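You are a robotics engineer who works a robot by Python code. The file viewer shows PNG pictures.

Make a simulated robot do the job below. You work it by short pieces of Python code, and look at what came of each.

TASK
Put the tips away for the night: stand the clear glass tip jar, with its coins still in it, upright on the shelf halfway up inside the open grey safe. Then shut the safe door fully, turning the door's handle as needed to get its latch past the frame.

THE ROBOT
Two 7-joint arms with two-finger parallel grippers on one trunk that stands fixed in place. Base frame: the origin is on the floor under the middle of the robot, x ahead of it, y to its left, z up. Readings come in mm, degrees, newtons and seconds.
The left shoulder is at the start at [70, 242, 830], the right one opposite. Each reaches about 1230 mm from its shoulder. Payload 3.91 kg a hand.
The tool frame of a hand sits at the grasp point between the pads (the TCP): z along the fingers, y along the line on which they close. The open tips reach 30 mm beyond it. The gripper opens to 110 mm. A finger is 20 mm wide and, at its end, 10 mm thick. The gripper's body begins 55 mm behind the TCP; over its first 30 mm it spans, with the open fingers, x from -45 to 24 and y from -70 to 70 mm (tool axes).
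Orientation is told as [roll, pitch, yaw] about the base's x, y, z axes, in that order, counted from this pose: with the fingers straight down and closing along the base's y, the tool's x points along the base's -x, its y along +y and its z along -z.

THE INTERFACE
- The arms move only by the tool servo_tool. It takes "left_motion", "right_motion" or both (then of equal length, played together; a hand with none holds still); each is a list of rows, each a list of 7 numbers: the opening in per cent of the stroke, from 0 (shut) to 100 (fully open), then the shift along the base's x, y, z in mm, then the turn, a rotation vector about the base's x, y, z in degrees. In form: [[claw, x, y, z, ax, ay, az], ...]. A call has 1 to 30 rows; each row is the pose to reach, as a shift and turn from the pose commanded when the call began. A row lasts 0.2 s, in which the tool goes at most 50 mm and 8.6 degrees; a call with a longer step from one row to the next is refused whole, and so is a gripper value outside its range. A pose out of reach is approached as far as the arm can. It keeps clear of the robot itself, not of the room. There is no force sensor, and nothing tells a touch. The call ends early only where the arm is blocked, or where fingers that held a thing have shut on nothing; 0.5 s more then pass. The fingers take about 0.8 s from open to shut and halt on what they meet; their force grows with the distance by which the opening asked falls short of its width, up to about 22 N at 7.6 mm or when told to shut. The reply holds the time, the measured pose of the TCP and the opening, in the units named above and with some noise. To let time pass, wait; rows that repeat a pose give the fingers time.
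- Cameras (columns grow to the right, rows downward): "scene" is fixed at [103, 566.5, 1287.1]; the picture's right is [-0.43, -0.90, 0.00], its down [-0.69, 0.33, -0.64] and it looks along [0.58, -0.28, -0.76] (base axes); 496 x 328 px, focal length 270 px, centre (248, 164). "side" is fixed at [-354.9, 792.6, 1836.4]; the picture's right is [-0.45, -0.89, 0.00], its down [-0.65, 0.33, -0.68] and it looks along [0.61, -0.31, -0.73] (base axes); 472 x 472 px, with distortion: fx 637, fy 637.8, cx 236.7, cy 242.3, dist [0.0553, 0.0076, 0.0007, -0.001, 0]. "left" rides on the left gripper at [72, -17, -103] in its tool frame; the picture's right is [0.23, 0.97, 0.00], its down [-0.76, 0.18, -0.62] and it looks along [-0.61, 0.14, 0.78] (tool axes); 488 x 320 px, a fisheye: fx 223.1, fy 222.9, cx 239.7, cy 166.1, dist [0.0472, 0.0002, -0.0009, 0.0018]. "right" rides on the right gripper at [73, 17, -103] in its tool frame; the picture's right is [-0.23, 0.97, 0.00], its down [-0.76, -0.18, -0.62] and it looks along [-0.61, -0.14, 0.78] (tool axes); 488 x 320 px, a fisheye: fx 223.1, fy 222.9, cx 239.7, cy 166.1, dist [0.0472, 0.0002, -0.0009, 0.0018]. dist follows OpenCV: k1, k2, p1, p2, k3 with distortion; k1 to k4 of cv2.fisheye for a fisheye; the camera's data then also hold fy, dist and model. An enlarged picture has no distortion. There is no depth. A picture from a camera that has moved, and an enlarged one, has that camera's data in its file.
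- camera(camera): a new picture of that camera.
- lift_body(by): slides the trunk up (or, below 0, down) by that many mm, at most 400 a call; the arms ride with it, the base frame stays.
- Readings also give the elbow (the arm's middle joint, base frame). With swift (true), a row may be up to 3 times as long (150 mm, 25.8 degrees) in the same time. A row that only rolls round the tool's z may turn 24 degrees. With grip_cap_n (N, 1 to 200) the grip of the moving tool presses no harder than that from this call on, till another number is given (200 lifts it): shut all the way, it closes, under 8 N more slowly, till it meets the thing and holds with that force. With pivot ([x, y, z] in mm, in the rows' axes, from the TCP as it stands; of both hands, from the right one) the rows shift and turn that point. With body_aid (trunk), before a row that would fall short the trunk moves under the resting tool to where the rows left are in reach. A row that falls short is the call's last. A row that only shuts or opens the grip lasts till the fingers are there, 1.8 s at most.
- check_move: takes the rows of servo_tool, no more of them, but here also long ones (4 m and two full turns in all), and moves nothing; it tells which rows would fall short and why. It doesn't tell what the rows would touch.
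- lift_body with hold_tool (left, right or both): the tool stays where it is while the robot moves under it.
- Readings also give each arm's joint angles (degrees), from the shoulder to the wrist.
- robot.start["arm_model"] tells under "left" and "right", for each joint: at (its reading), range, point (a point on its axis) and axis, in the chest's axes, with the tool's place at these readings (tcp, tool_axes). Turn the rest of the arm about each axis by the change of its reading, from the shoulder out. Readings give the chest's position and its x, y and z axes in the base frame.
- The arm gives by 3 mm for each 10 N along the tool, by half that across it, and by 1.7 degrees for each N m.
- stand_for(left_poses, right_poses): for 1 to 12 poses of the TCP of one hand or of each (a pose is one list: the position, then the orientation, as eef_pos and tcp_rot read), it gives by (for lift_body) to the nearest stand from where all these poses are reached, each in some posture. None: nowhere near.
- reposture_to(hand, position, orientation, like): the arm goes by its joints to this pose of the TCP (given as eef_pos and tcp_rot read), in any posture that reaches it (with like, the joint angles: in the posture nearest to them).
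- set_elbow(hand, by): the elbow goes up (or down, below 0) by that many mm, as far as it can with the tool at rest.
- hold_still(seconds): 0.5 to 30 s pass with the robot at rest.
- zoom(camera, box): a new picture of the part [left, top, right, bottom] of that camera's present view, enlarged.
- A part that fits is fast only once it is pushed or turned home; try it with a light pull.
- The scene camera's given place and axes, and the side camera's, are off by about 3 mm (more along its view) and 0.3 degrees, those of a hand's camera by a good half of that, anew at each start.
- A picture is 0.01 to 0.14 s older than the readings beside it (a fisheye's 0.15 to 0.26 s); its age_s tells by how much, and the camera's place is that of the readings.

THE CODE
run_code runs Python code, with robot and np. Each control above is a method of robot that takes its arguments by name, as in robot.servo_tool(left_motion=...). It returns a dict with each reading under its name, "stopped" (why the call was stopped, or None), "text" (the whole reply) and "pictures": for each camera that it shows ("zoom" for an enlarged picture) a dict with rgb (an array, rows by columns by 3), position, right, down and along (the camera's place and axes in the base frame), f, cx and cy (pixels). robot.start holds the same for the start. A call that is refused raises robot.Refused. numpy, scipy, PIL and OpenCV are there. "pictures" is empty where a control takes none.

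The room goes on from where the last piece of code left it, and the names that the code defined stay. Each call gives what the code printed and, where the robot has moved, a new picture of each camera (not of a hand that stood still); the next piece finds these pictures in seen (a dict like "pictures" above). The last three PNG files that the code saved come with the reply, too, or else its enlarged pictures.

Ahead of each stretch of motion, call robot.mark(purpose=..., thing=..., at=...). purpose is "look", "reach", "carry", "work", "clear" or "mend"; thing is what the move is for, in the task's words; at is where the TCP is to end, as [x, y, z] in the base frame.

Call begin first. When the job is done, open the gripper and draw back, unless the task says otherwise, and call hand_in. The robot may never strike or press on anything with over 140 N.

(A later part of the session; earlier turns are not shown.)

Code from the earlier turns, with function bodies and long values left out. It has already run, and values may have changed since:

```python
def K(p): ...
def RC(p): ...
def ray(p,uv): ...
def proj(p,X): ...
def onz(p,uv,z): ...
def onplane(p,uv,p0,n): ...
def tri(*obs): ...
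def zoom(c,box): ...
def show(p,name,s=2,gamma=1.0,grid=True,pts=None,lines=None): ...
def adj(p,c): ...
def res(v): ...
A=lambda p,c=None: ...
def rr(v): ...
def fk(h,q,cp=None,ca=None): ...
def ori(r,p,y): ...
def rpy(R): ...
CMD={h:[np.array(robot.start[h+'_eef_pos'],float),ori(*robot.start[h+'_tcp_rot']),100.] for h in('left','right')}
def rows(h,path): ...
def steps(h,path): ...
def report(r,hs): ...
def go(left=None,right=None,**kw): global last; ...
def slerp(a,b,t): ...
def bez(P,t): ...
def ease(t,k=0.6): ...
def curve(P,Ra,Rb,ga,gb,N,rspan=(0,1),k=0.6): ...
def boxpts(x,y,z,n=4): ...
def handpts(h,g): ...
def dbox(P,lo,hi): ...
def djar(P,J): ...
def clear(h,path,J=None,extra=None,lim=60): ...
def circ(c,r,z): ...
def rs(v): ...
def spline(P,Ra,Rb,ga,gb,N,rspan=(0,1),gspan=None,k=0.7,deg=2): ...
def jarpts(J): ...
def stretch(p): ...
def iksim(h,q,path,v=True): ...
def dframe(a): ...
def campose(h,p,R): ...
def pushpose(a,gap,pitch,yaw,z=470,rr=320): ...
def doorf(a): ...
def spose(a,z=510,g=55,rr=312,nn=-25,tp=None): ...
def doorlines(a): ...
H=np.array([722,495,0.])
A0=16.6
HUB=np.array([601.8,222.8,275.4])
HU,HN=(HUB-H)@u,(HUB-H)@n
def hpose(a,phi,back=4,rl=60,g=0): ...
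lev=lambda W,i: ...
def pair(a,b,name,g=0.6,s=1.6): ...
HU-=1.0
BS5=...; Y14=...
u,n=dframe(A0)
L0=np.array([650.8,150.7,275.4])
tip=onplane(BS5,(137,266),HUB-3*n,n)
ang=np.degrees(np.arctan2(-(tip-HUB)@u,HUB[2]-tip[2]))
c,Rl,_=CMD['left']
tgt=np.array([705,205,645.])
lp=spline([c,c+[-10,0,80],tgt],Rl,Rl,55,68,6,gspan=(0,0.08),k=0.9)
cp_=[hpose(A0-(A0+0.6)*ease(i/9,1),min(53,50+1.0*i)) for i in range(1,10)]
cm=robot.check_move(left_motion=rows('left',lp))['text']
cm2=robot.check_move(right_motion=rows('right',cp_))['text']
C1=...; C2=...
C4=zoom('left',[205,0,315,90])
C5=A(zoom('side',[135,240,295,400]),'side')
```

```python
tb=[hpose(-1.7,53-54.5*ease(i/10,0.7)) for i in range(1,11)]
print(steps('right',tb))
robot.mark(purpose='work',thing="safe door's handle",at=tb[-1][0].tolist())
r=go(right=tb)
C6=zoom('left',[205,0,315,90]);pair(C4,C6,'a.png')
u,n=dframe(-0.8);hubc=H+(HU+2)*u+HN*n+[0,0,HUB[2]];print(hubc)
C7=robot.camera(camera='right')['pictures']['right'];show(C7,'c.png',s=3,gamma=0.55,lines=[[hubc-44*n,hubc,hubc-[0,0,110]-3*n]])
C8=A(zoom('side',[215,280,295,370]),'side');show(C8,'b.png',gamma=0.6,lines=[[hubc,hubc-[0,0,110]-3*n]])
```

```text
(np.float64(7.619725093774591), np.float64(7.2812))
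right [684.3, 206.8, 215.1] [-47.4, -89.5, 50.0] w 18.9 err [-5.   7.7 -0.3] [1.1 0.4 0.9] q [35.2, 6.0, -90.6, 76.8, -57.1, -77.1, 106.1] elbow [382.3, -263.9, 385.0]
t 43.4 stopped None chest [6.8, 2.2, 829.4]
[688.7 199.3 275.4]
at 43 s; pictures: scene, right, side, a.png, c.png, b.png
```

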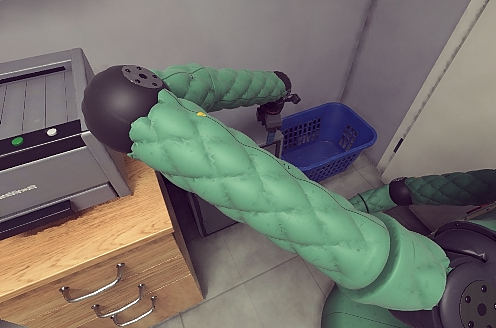

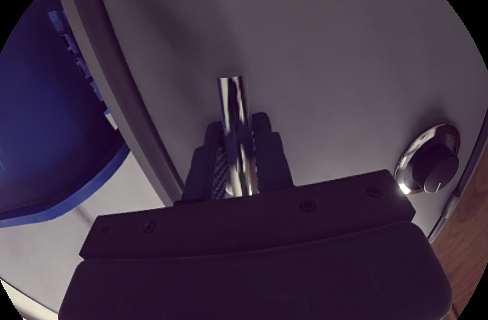

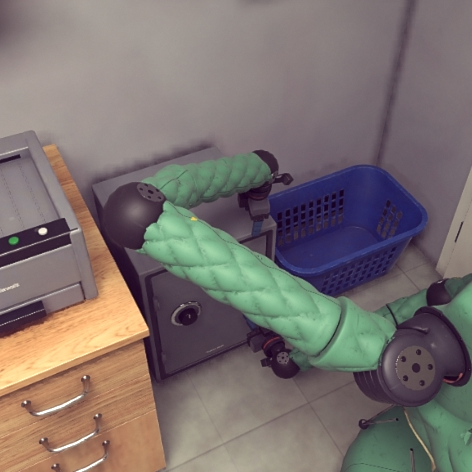

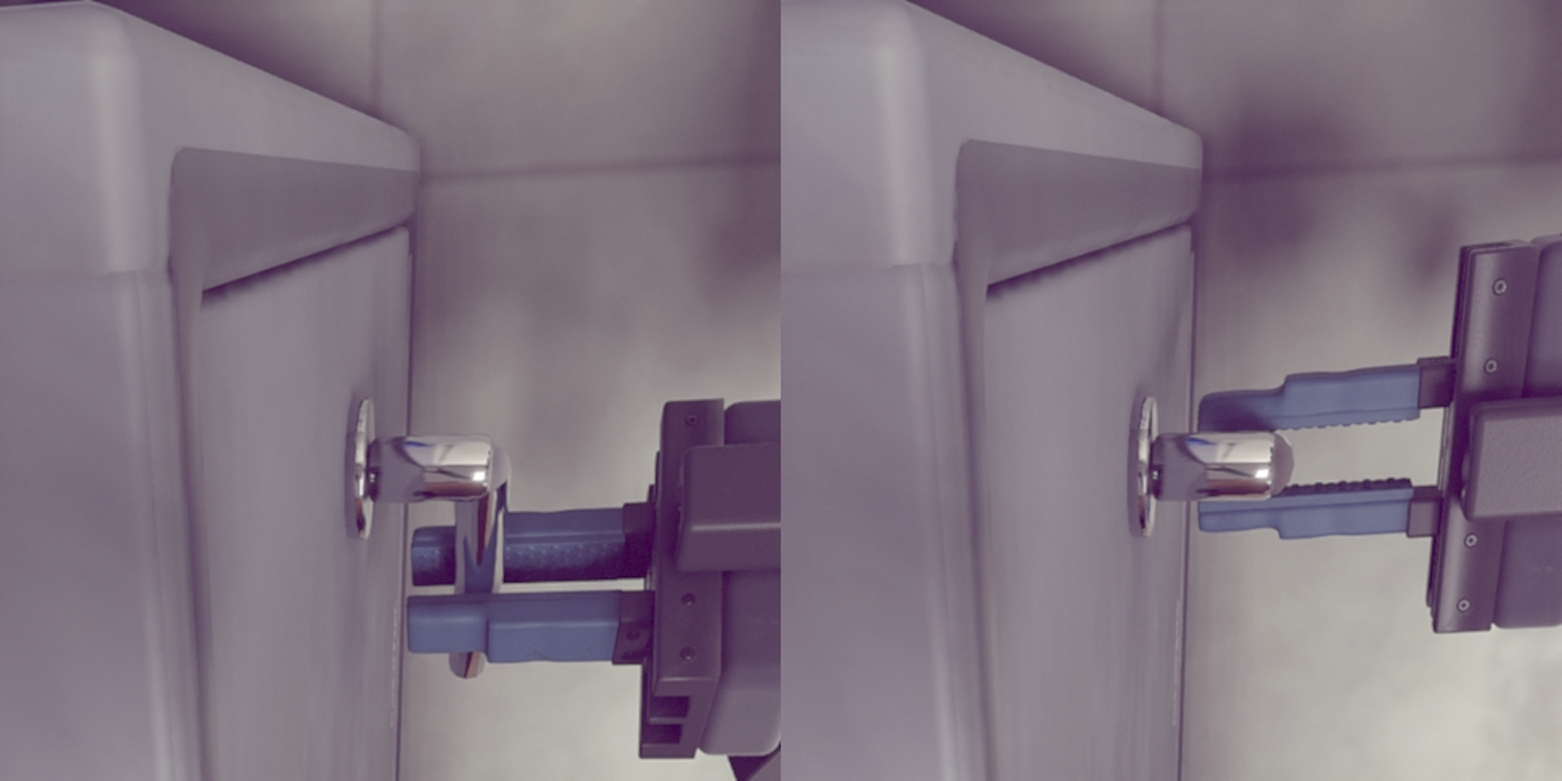

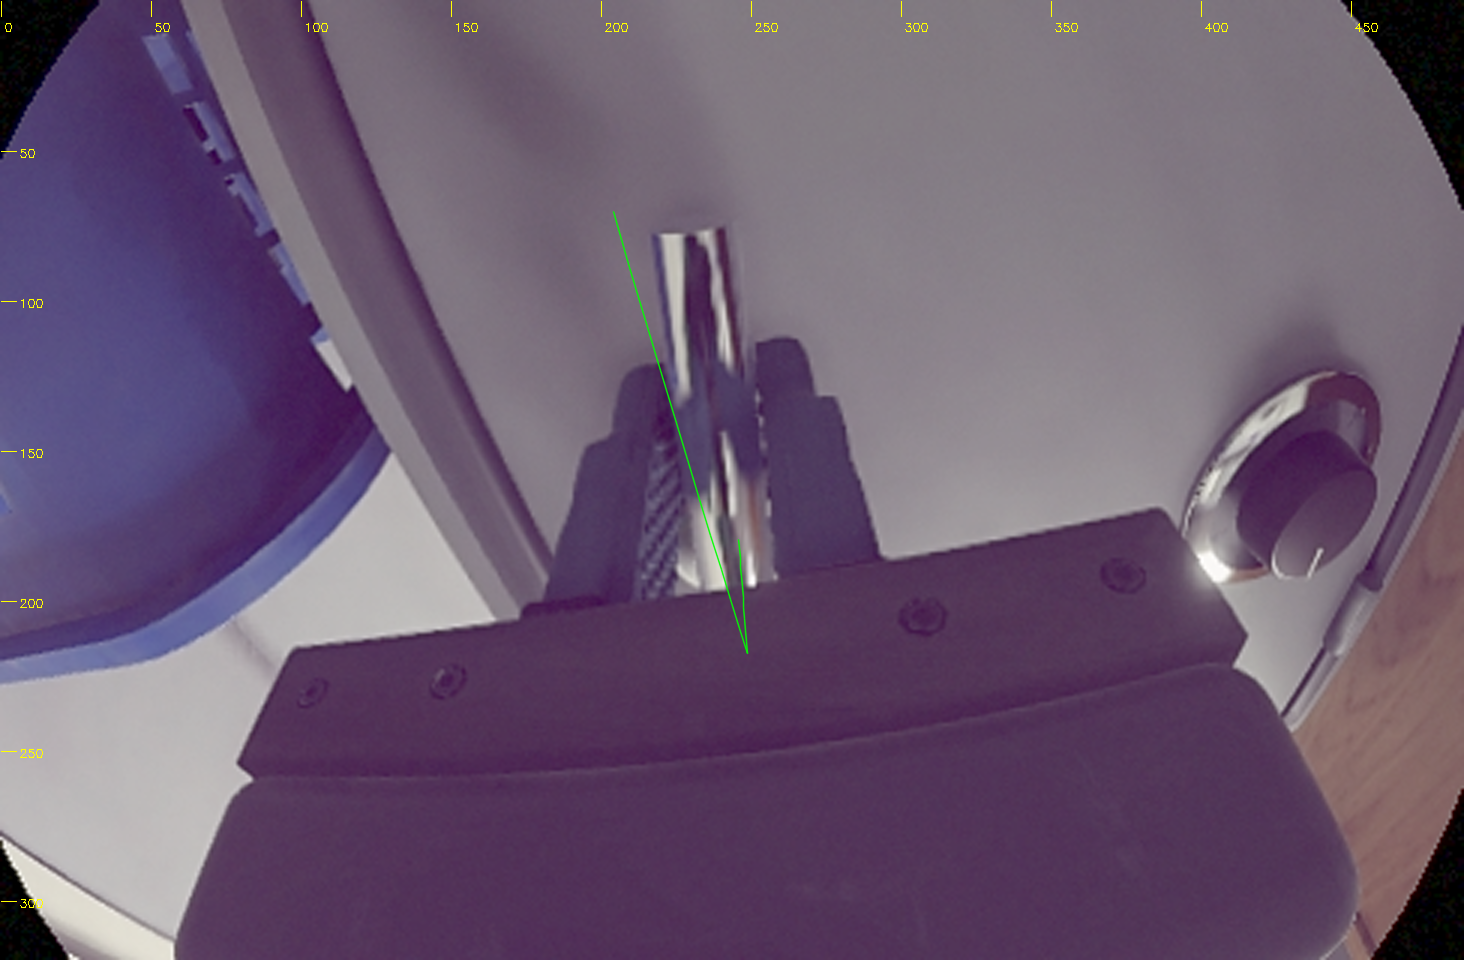

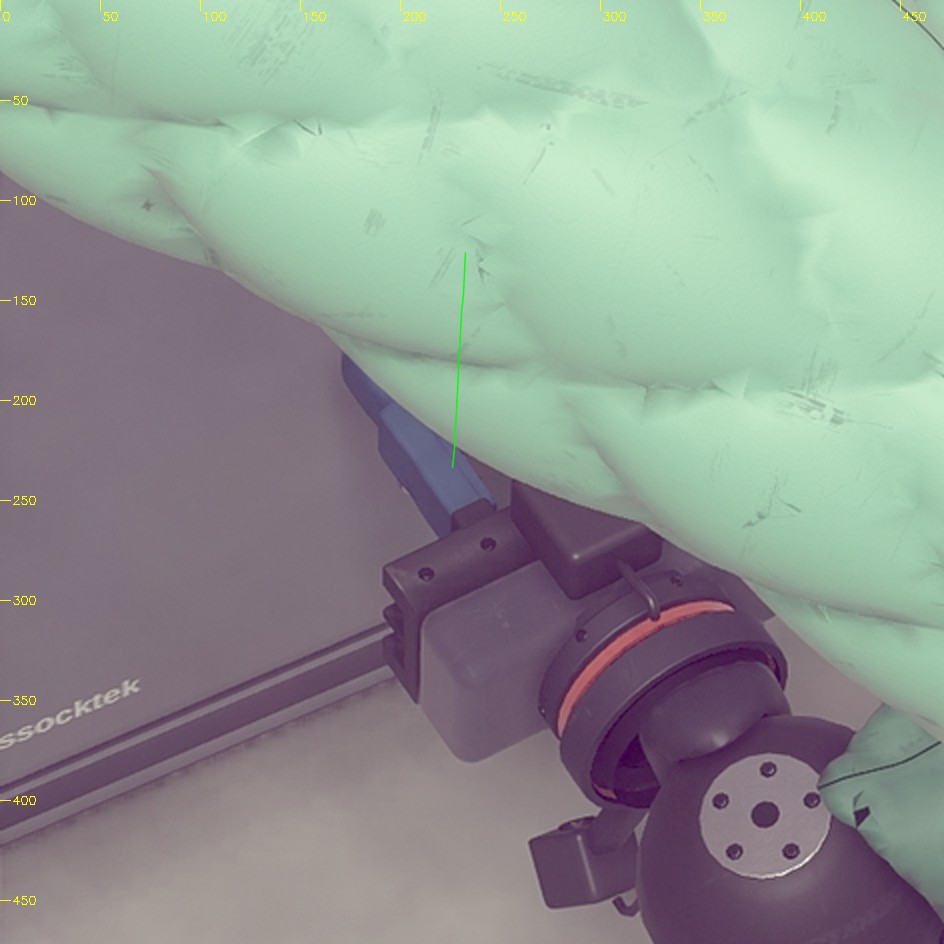

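```python
tb=[(hpose(-1.5,f)[0],hpose(-1.5,-2.5)[1],0) for f in(-4.5,-7.5)]
robot.mark(purpose='work',thing="safe door's handle",at=tb[-1][0].tolist())
r=go(right=tb)
C9=zoom('left',[205,0,315,90]);pair(C6,C9,'a.png')
C7=robot.camera(camera='right')['pictures']['right'];show(C7,'c.png',s=3,gamma=0.55,lines=[[hubc-44*n,hubc,hubc-[0,0,110]-3*n]])
```

```text
right [684.6, 201.0, 213.1] [-83.8, -88.3, 86.2] w 17.7 err [-3.9  8.  -2.8] [0.8 0.2 0.9] q [35.2, 6.5, -90.7, 77.2, -57.2, -77.4, 105.0] elbow [382.1, -267.6, 387.0]
t 44.1 stopped None chest [7.2, 2.3, 829.4]
at 44 s; pictures: scene, right, side, a.png, c.png
```

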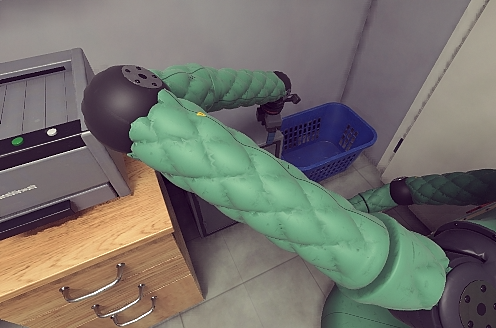

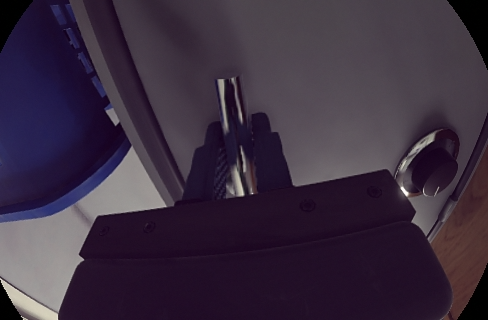

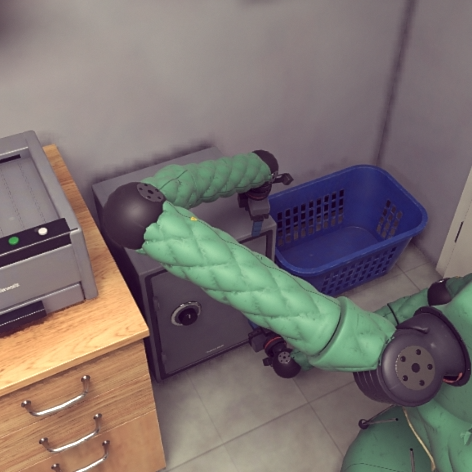

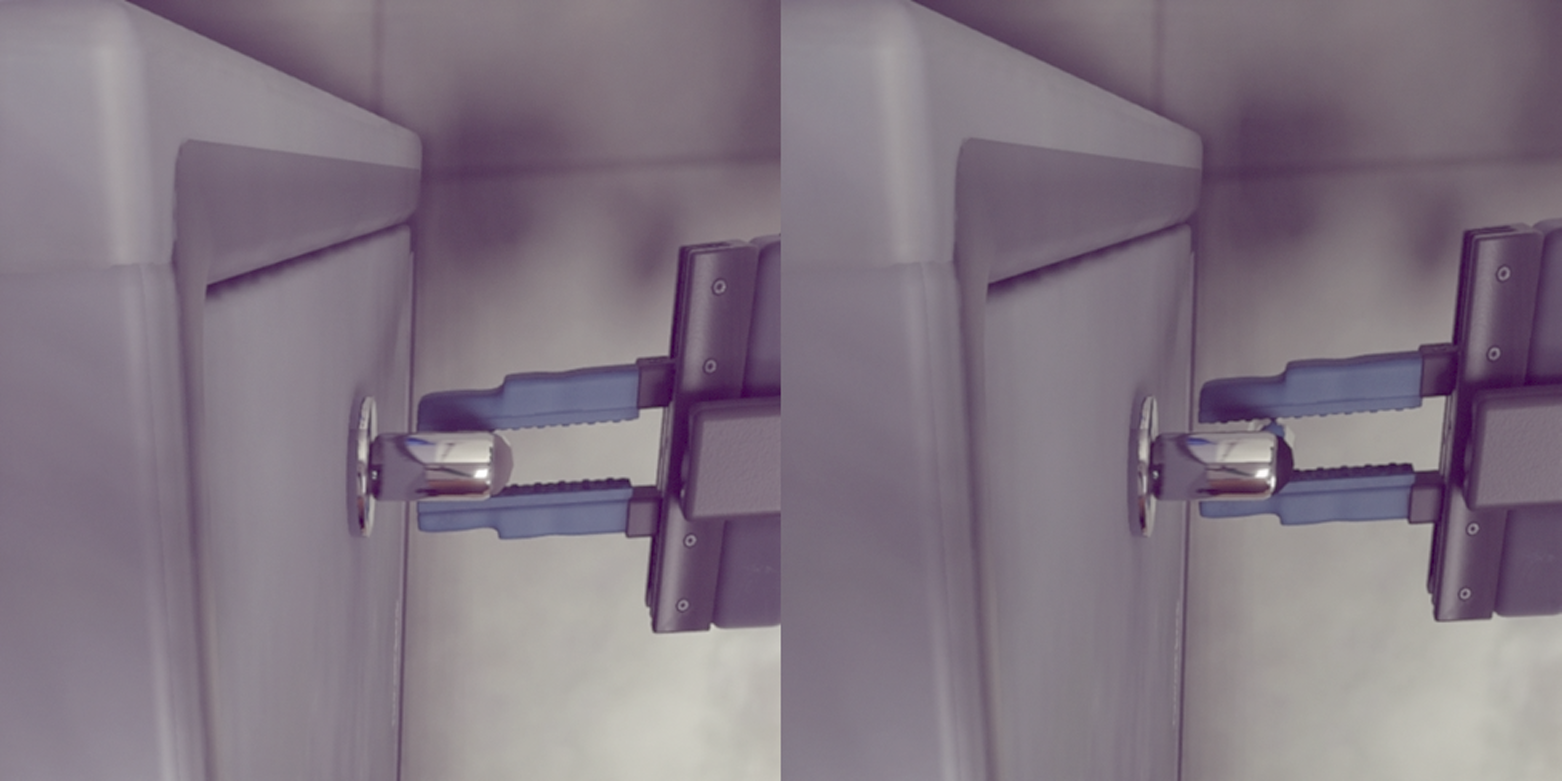

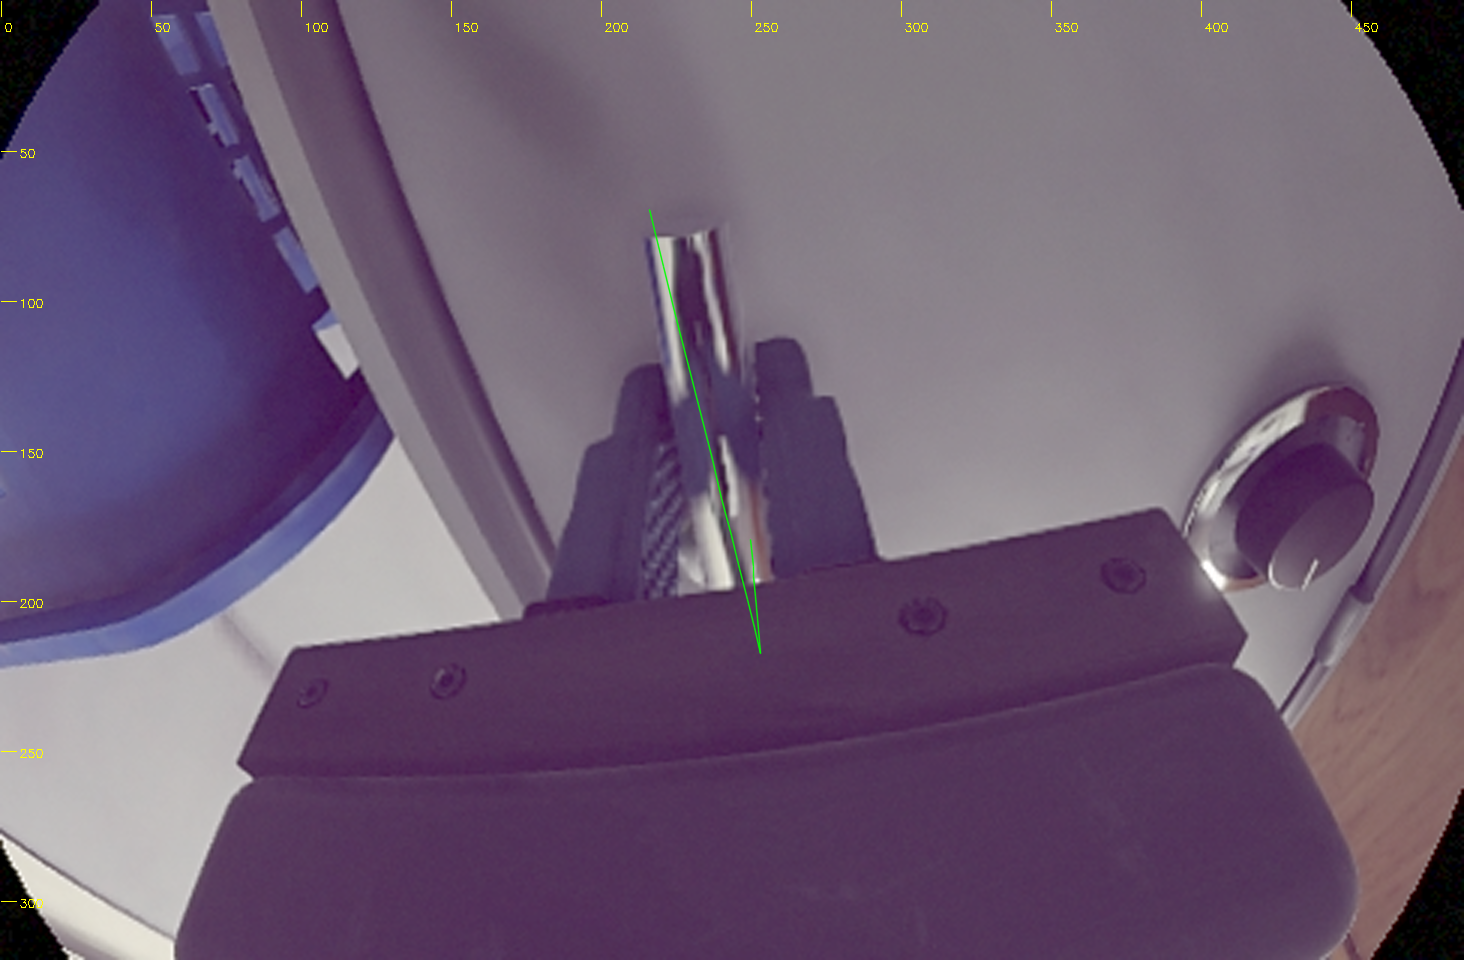

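```python
c,Rr,_=CMD['right'];tgt=c+[-130,-3,15]
bp=spline([c,tgt],Rr,Rr,60,100,6,gspan=(0.3,1),k=0.9)
cm=robot.check_move(right_motion=rows('right',bp))['text'];print(cm)
if cm.startswith('every'):
    robot.mark(purpose='clear',thing="safe door's handle",at=tgt.tolist())
    r=go(right=[(c,Rr,60)]+bp)
    C10=zoom('left',[205,0,315,90]);pair(C9,C10,'a.png')
    show(A(zoom('side',[120,220,310,410]),'side'),'b.png',gamma=0.6)
    show(robot.camera(camera='right')['pictures']['right'],'c.png',s=2,gamma=0.6,lines=[[hubc,hubc-[0,0,110]-3*n]])
```

```text
every row is in reach
right [558.0, 190.0, 231.7] [-92.2, -87.5, 94.1] w 109.5 err [-0.5  0.   0.8] [ 0.  -0.1  0.4] q [30.2, 10.0, -94.7, 89.8, -61.2, -87.2, 98.8] elbow [339.8, -298.6, 362.8]
t 46.6 stopped None chest [6.0, 2.2, 829.3]
at 47 s; pictures: scene, right, side, a.png, b.png, c.png
```

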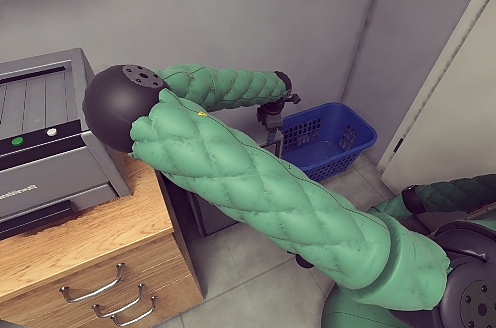

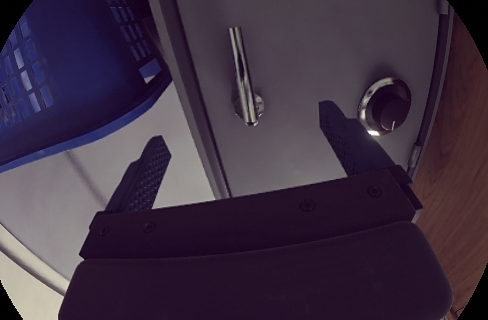

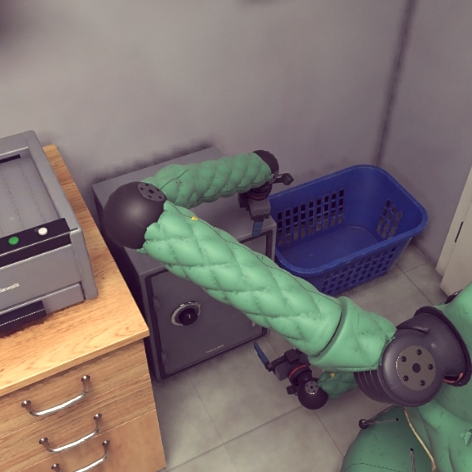

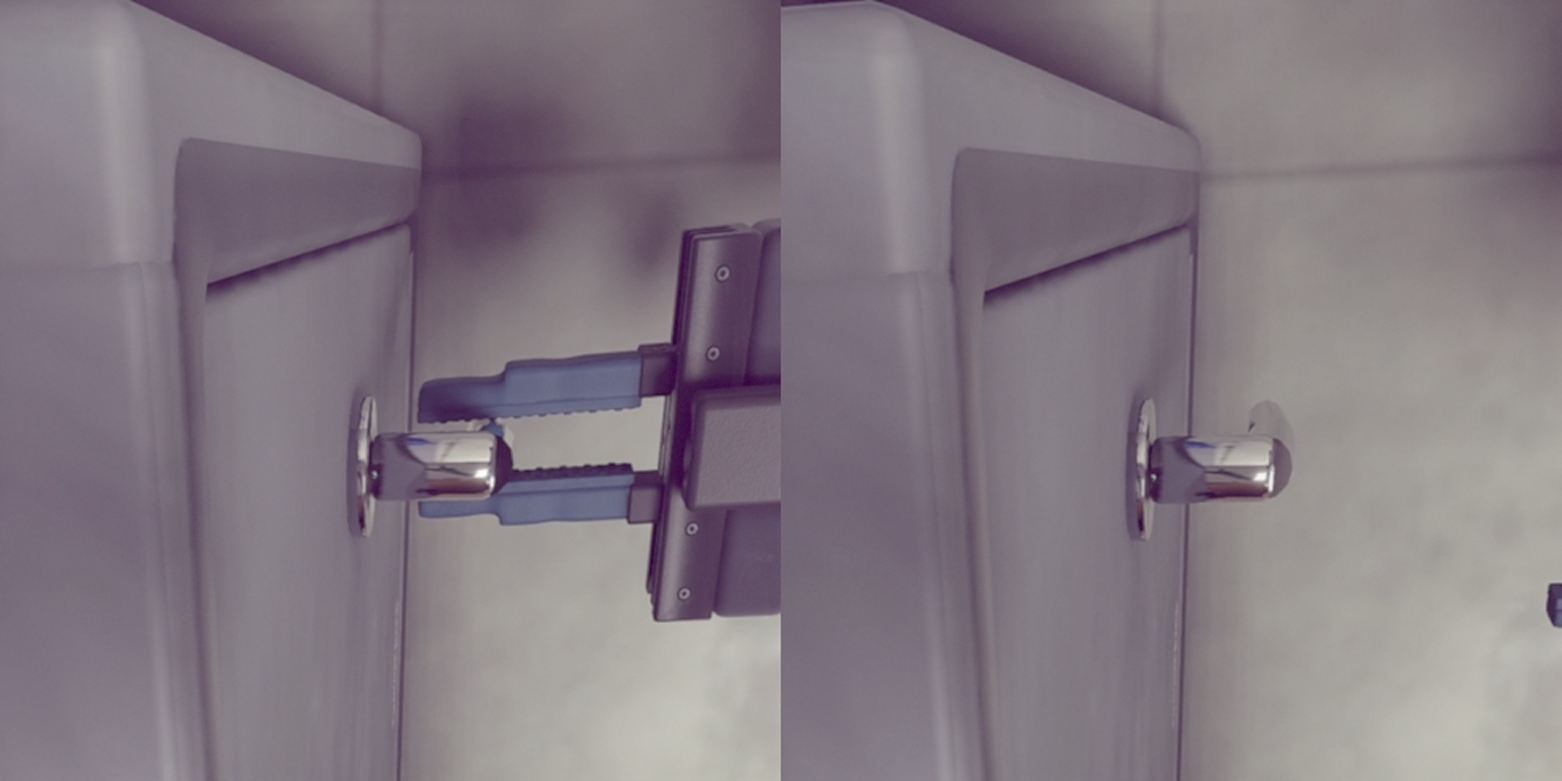

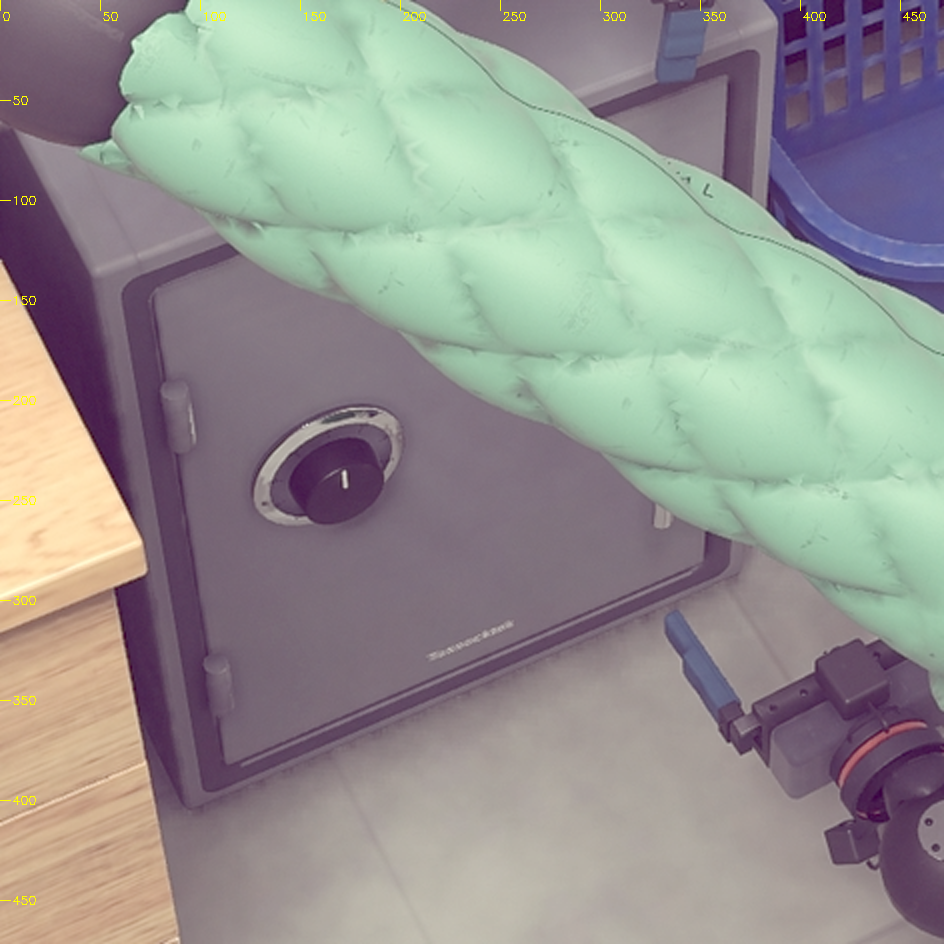

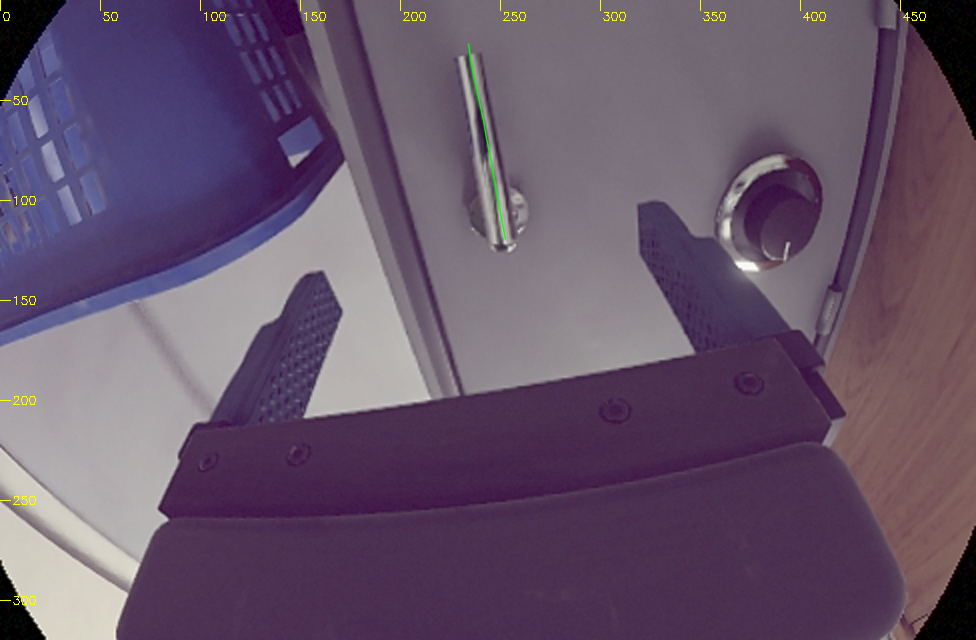

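Request:
hand_in()

```text
Handed in.
```

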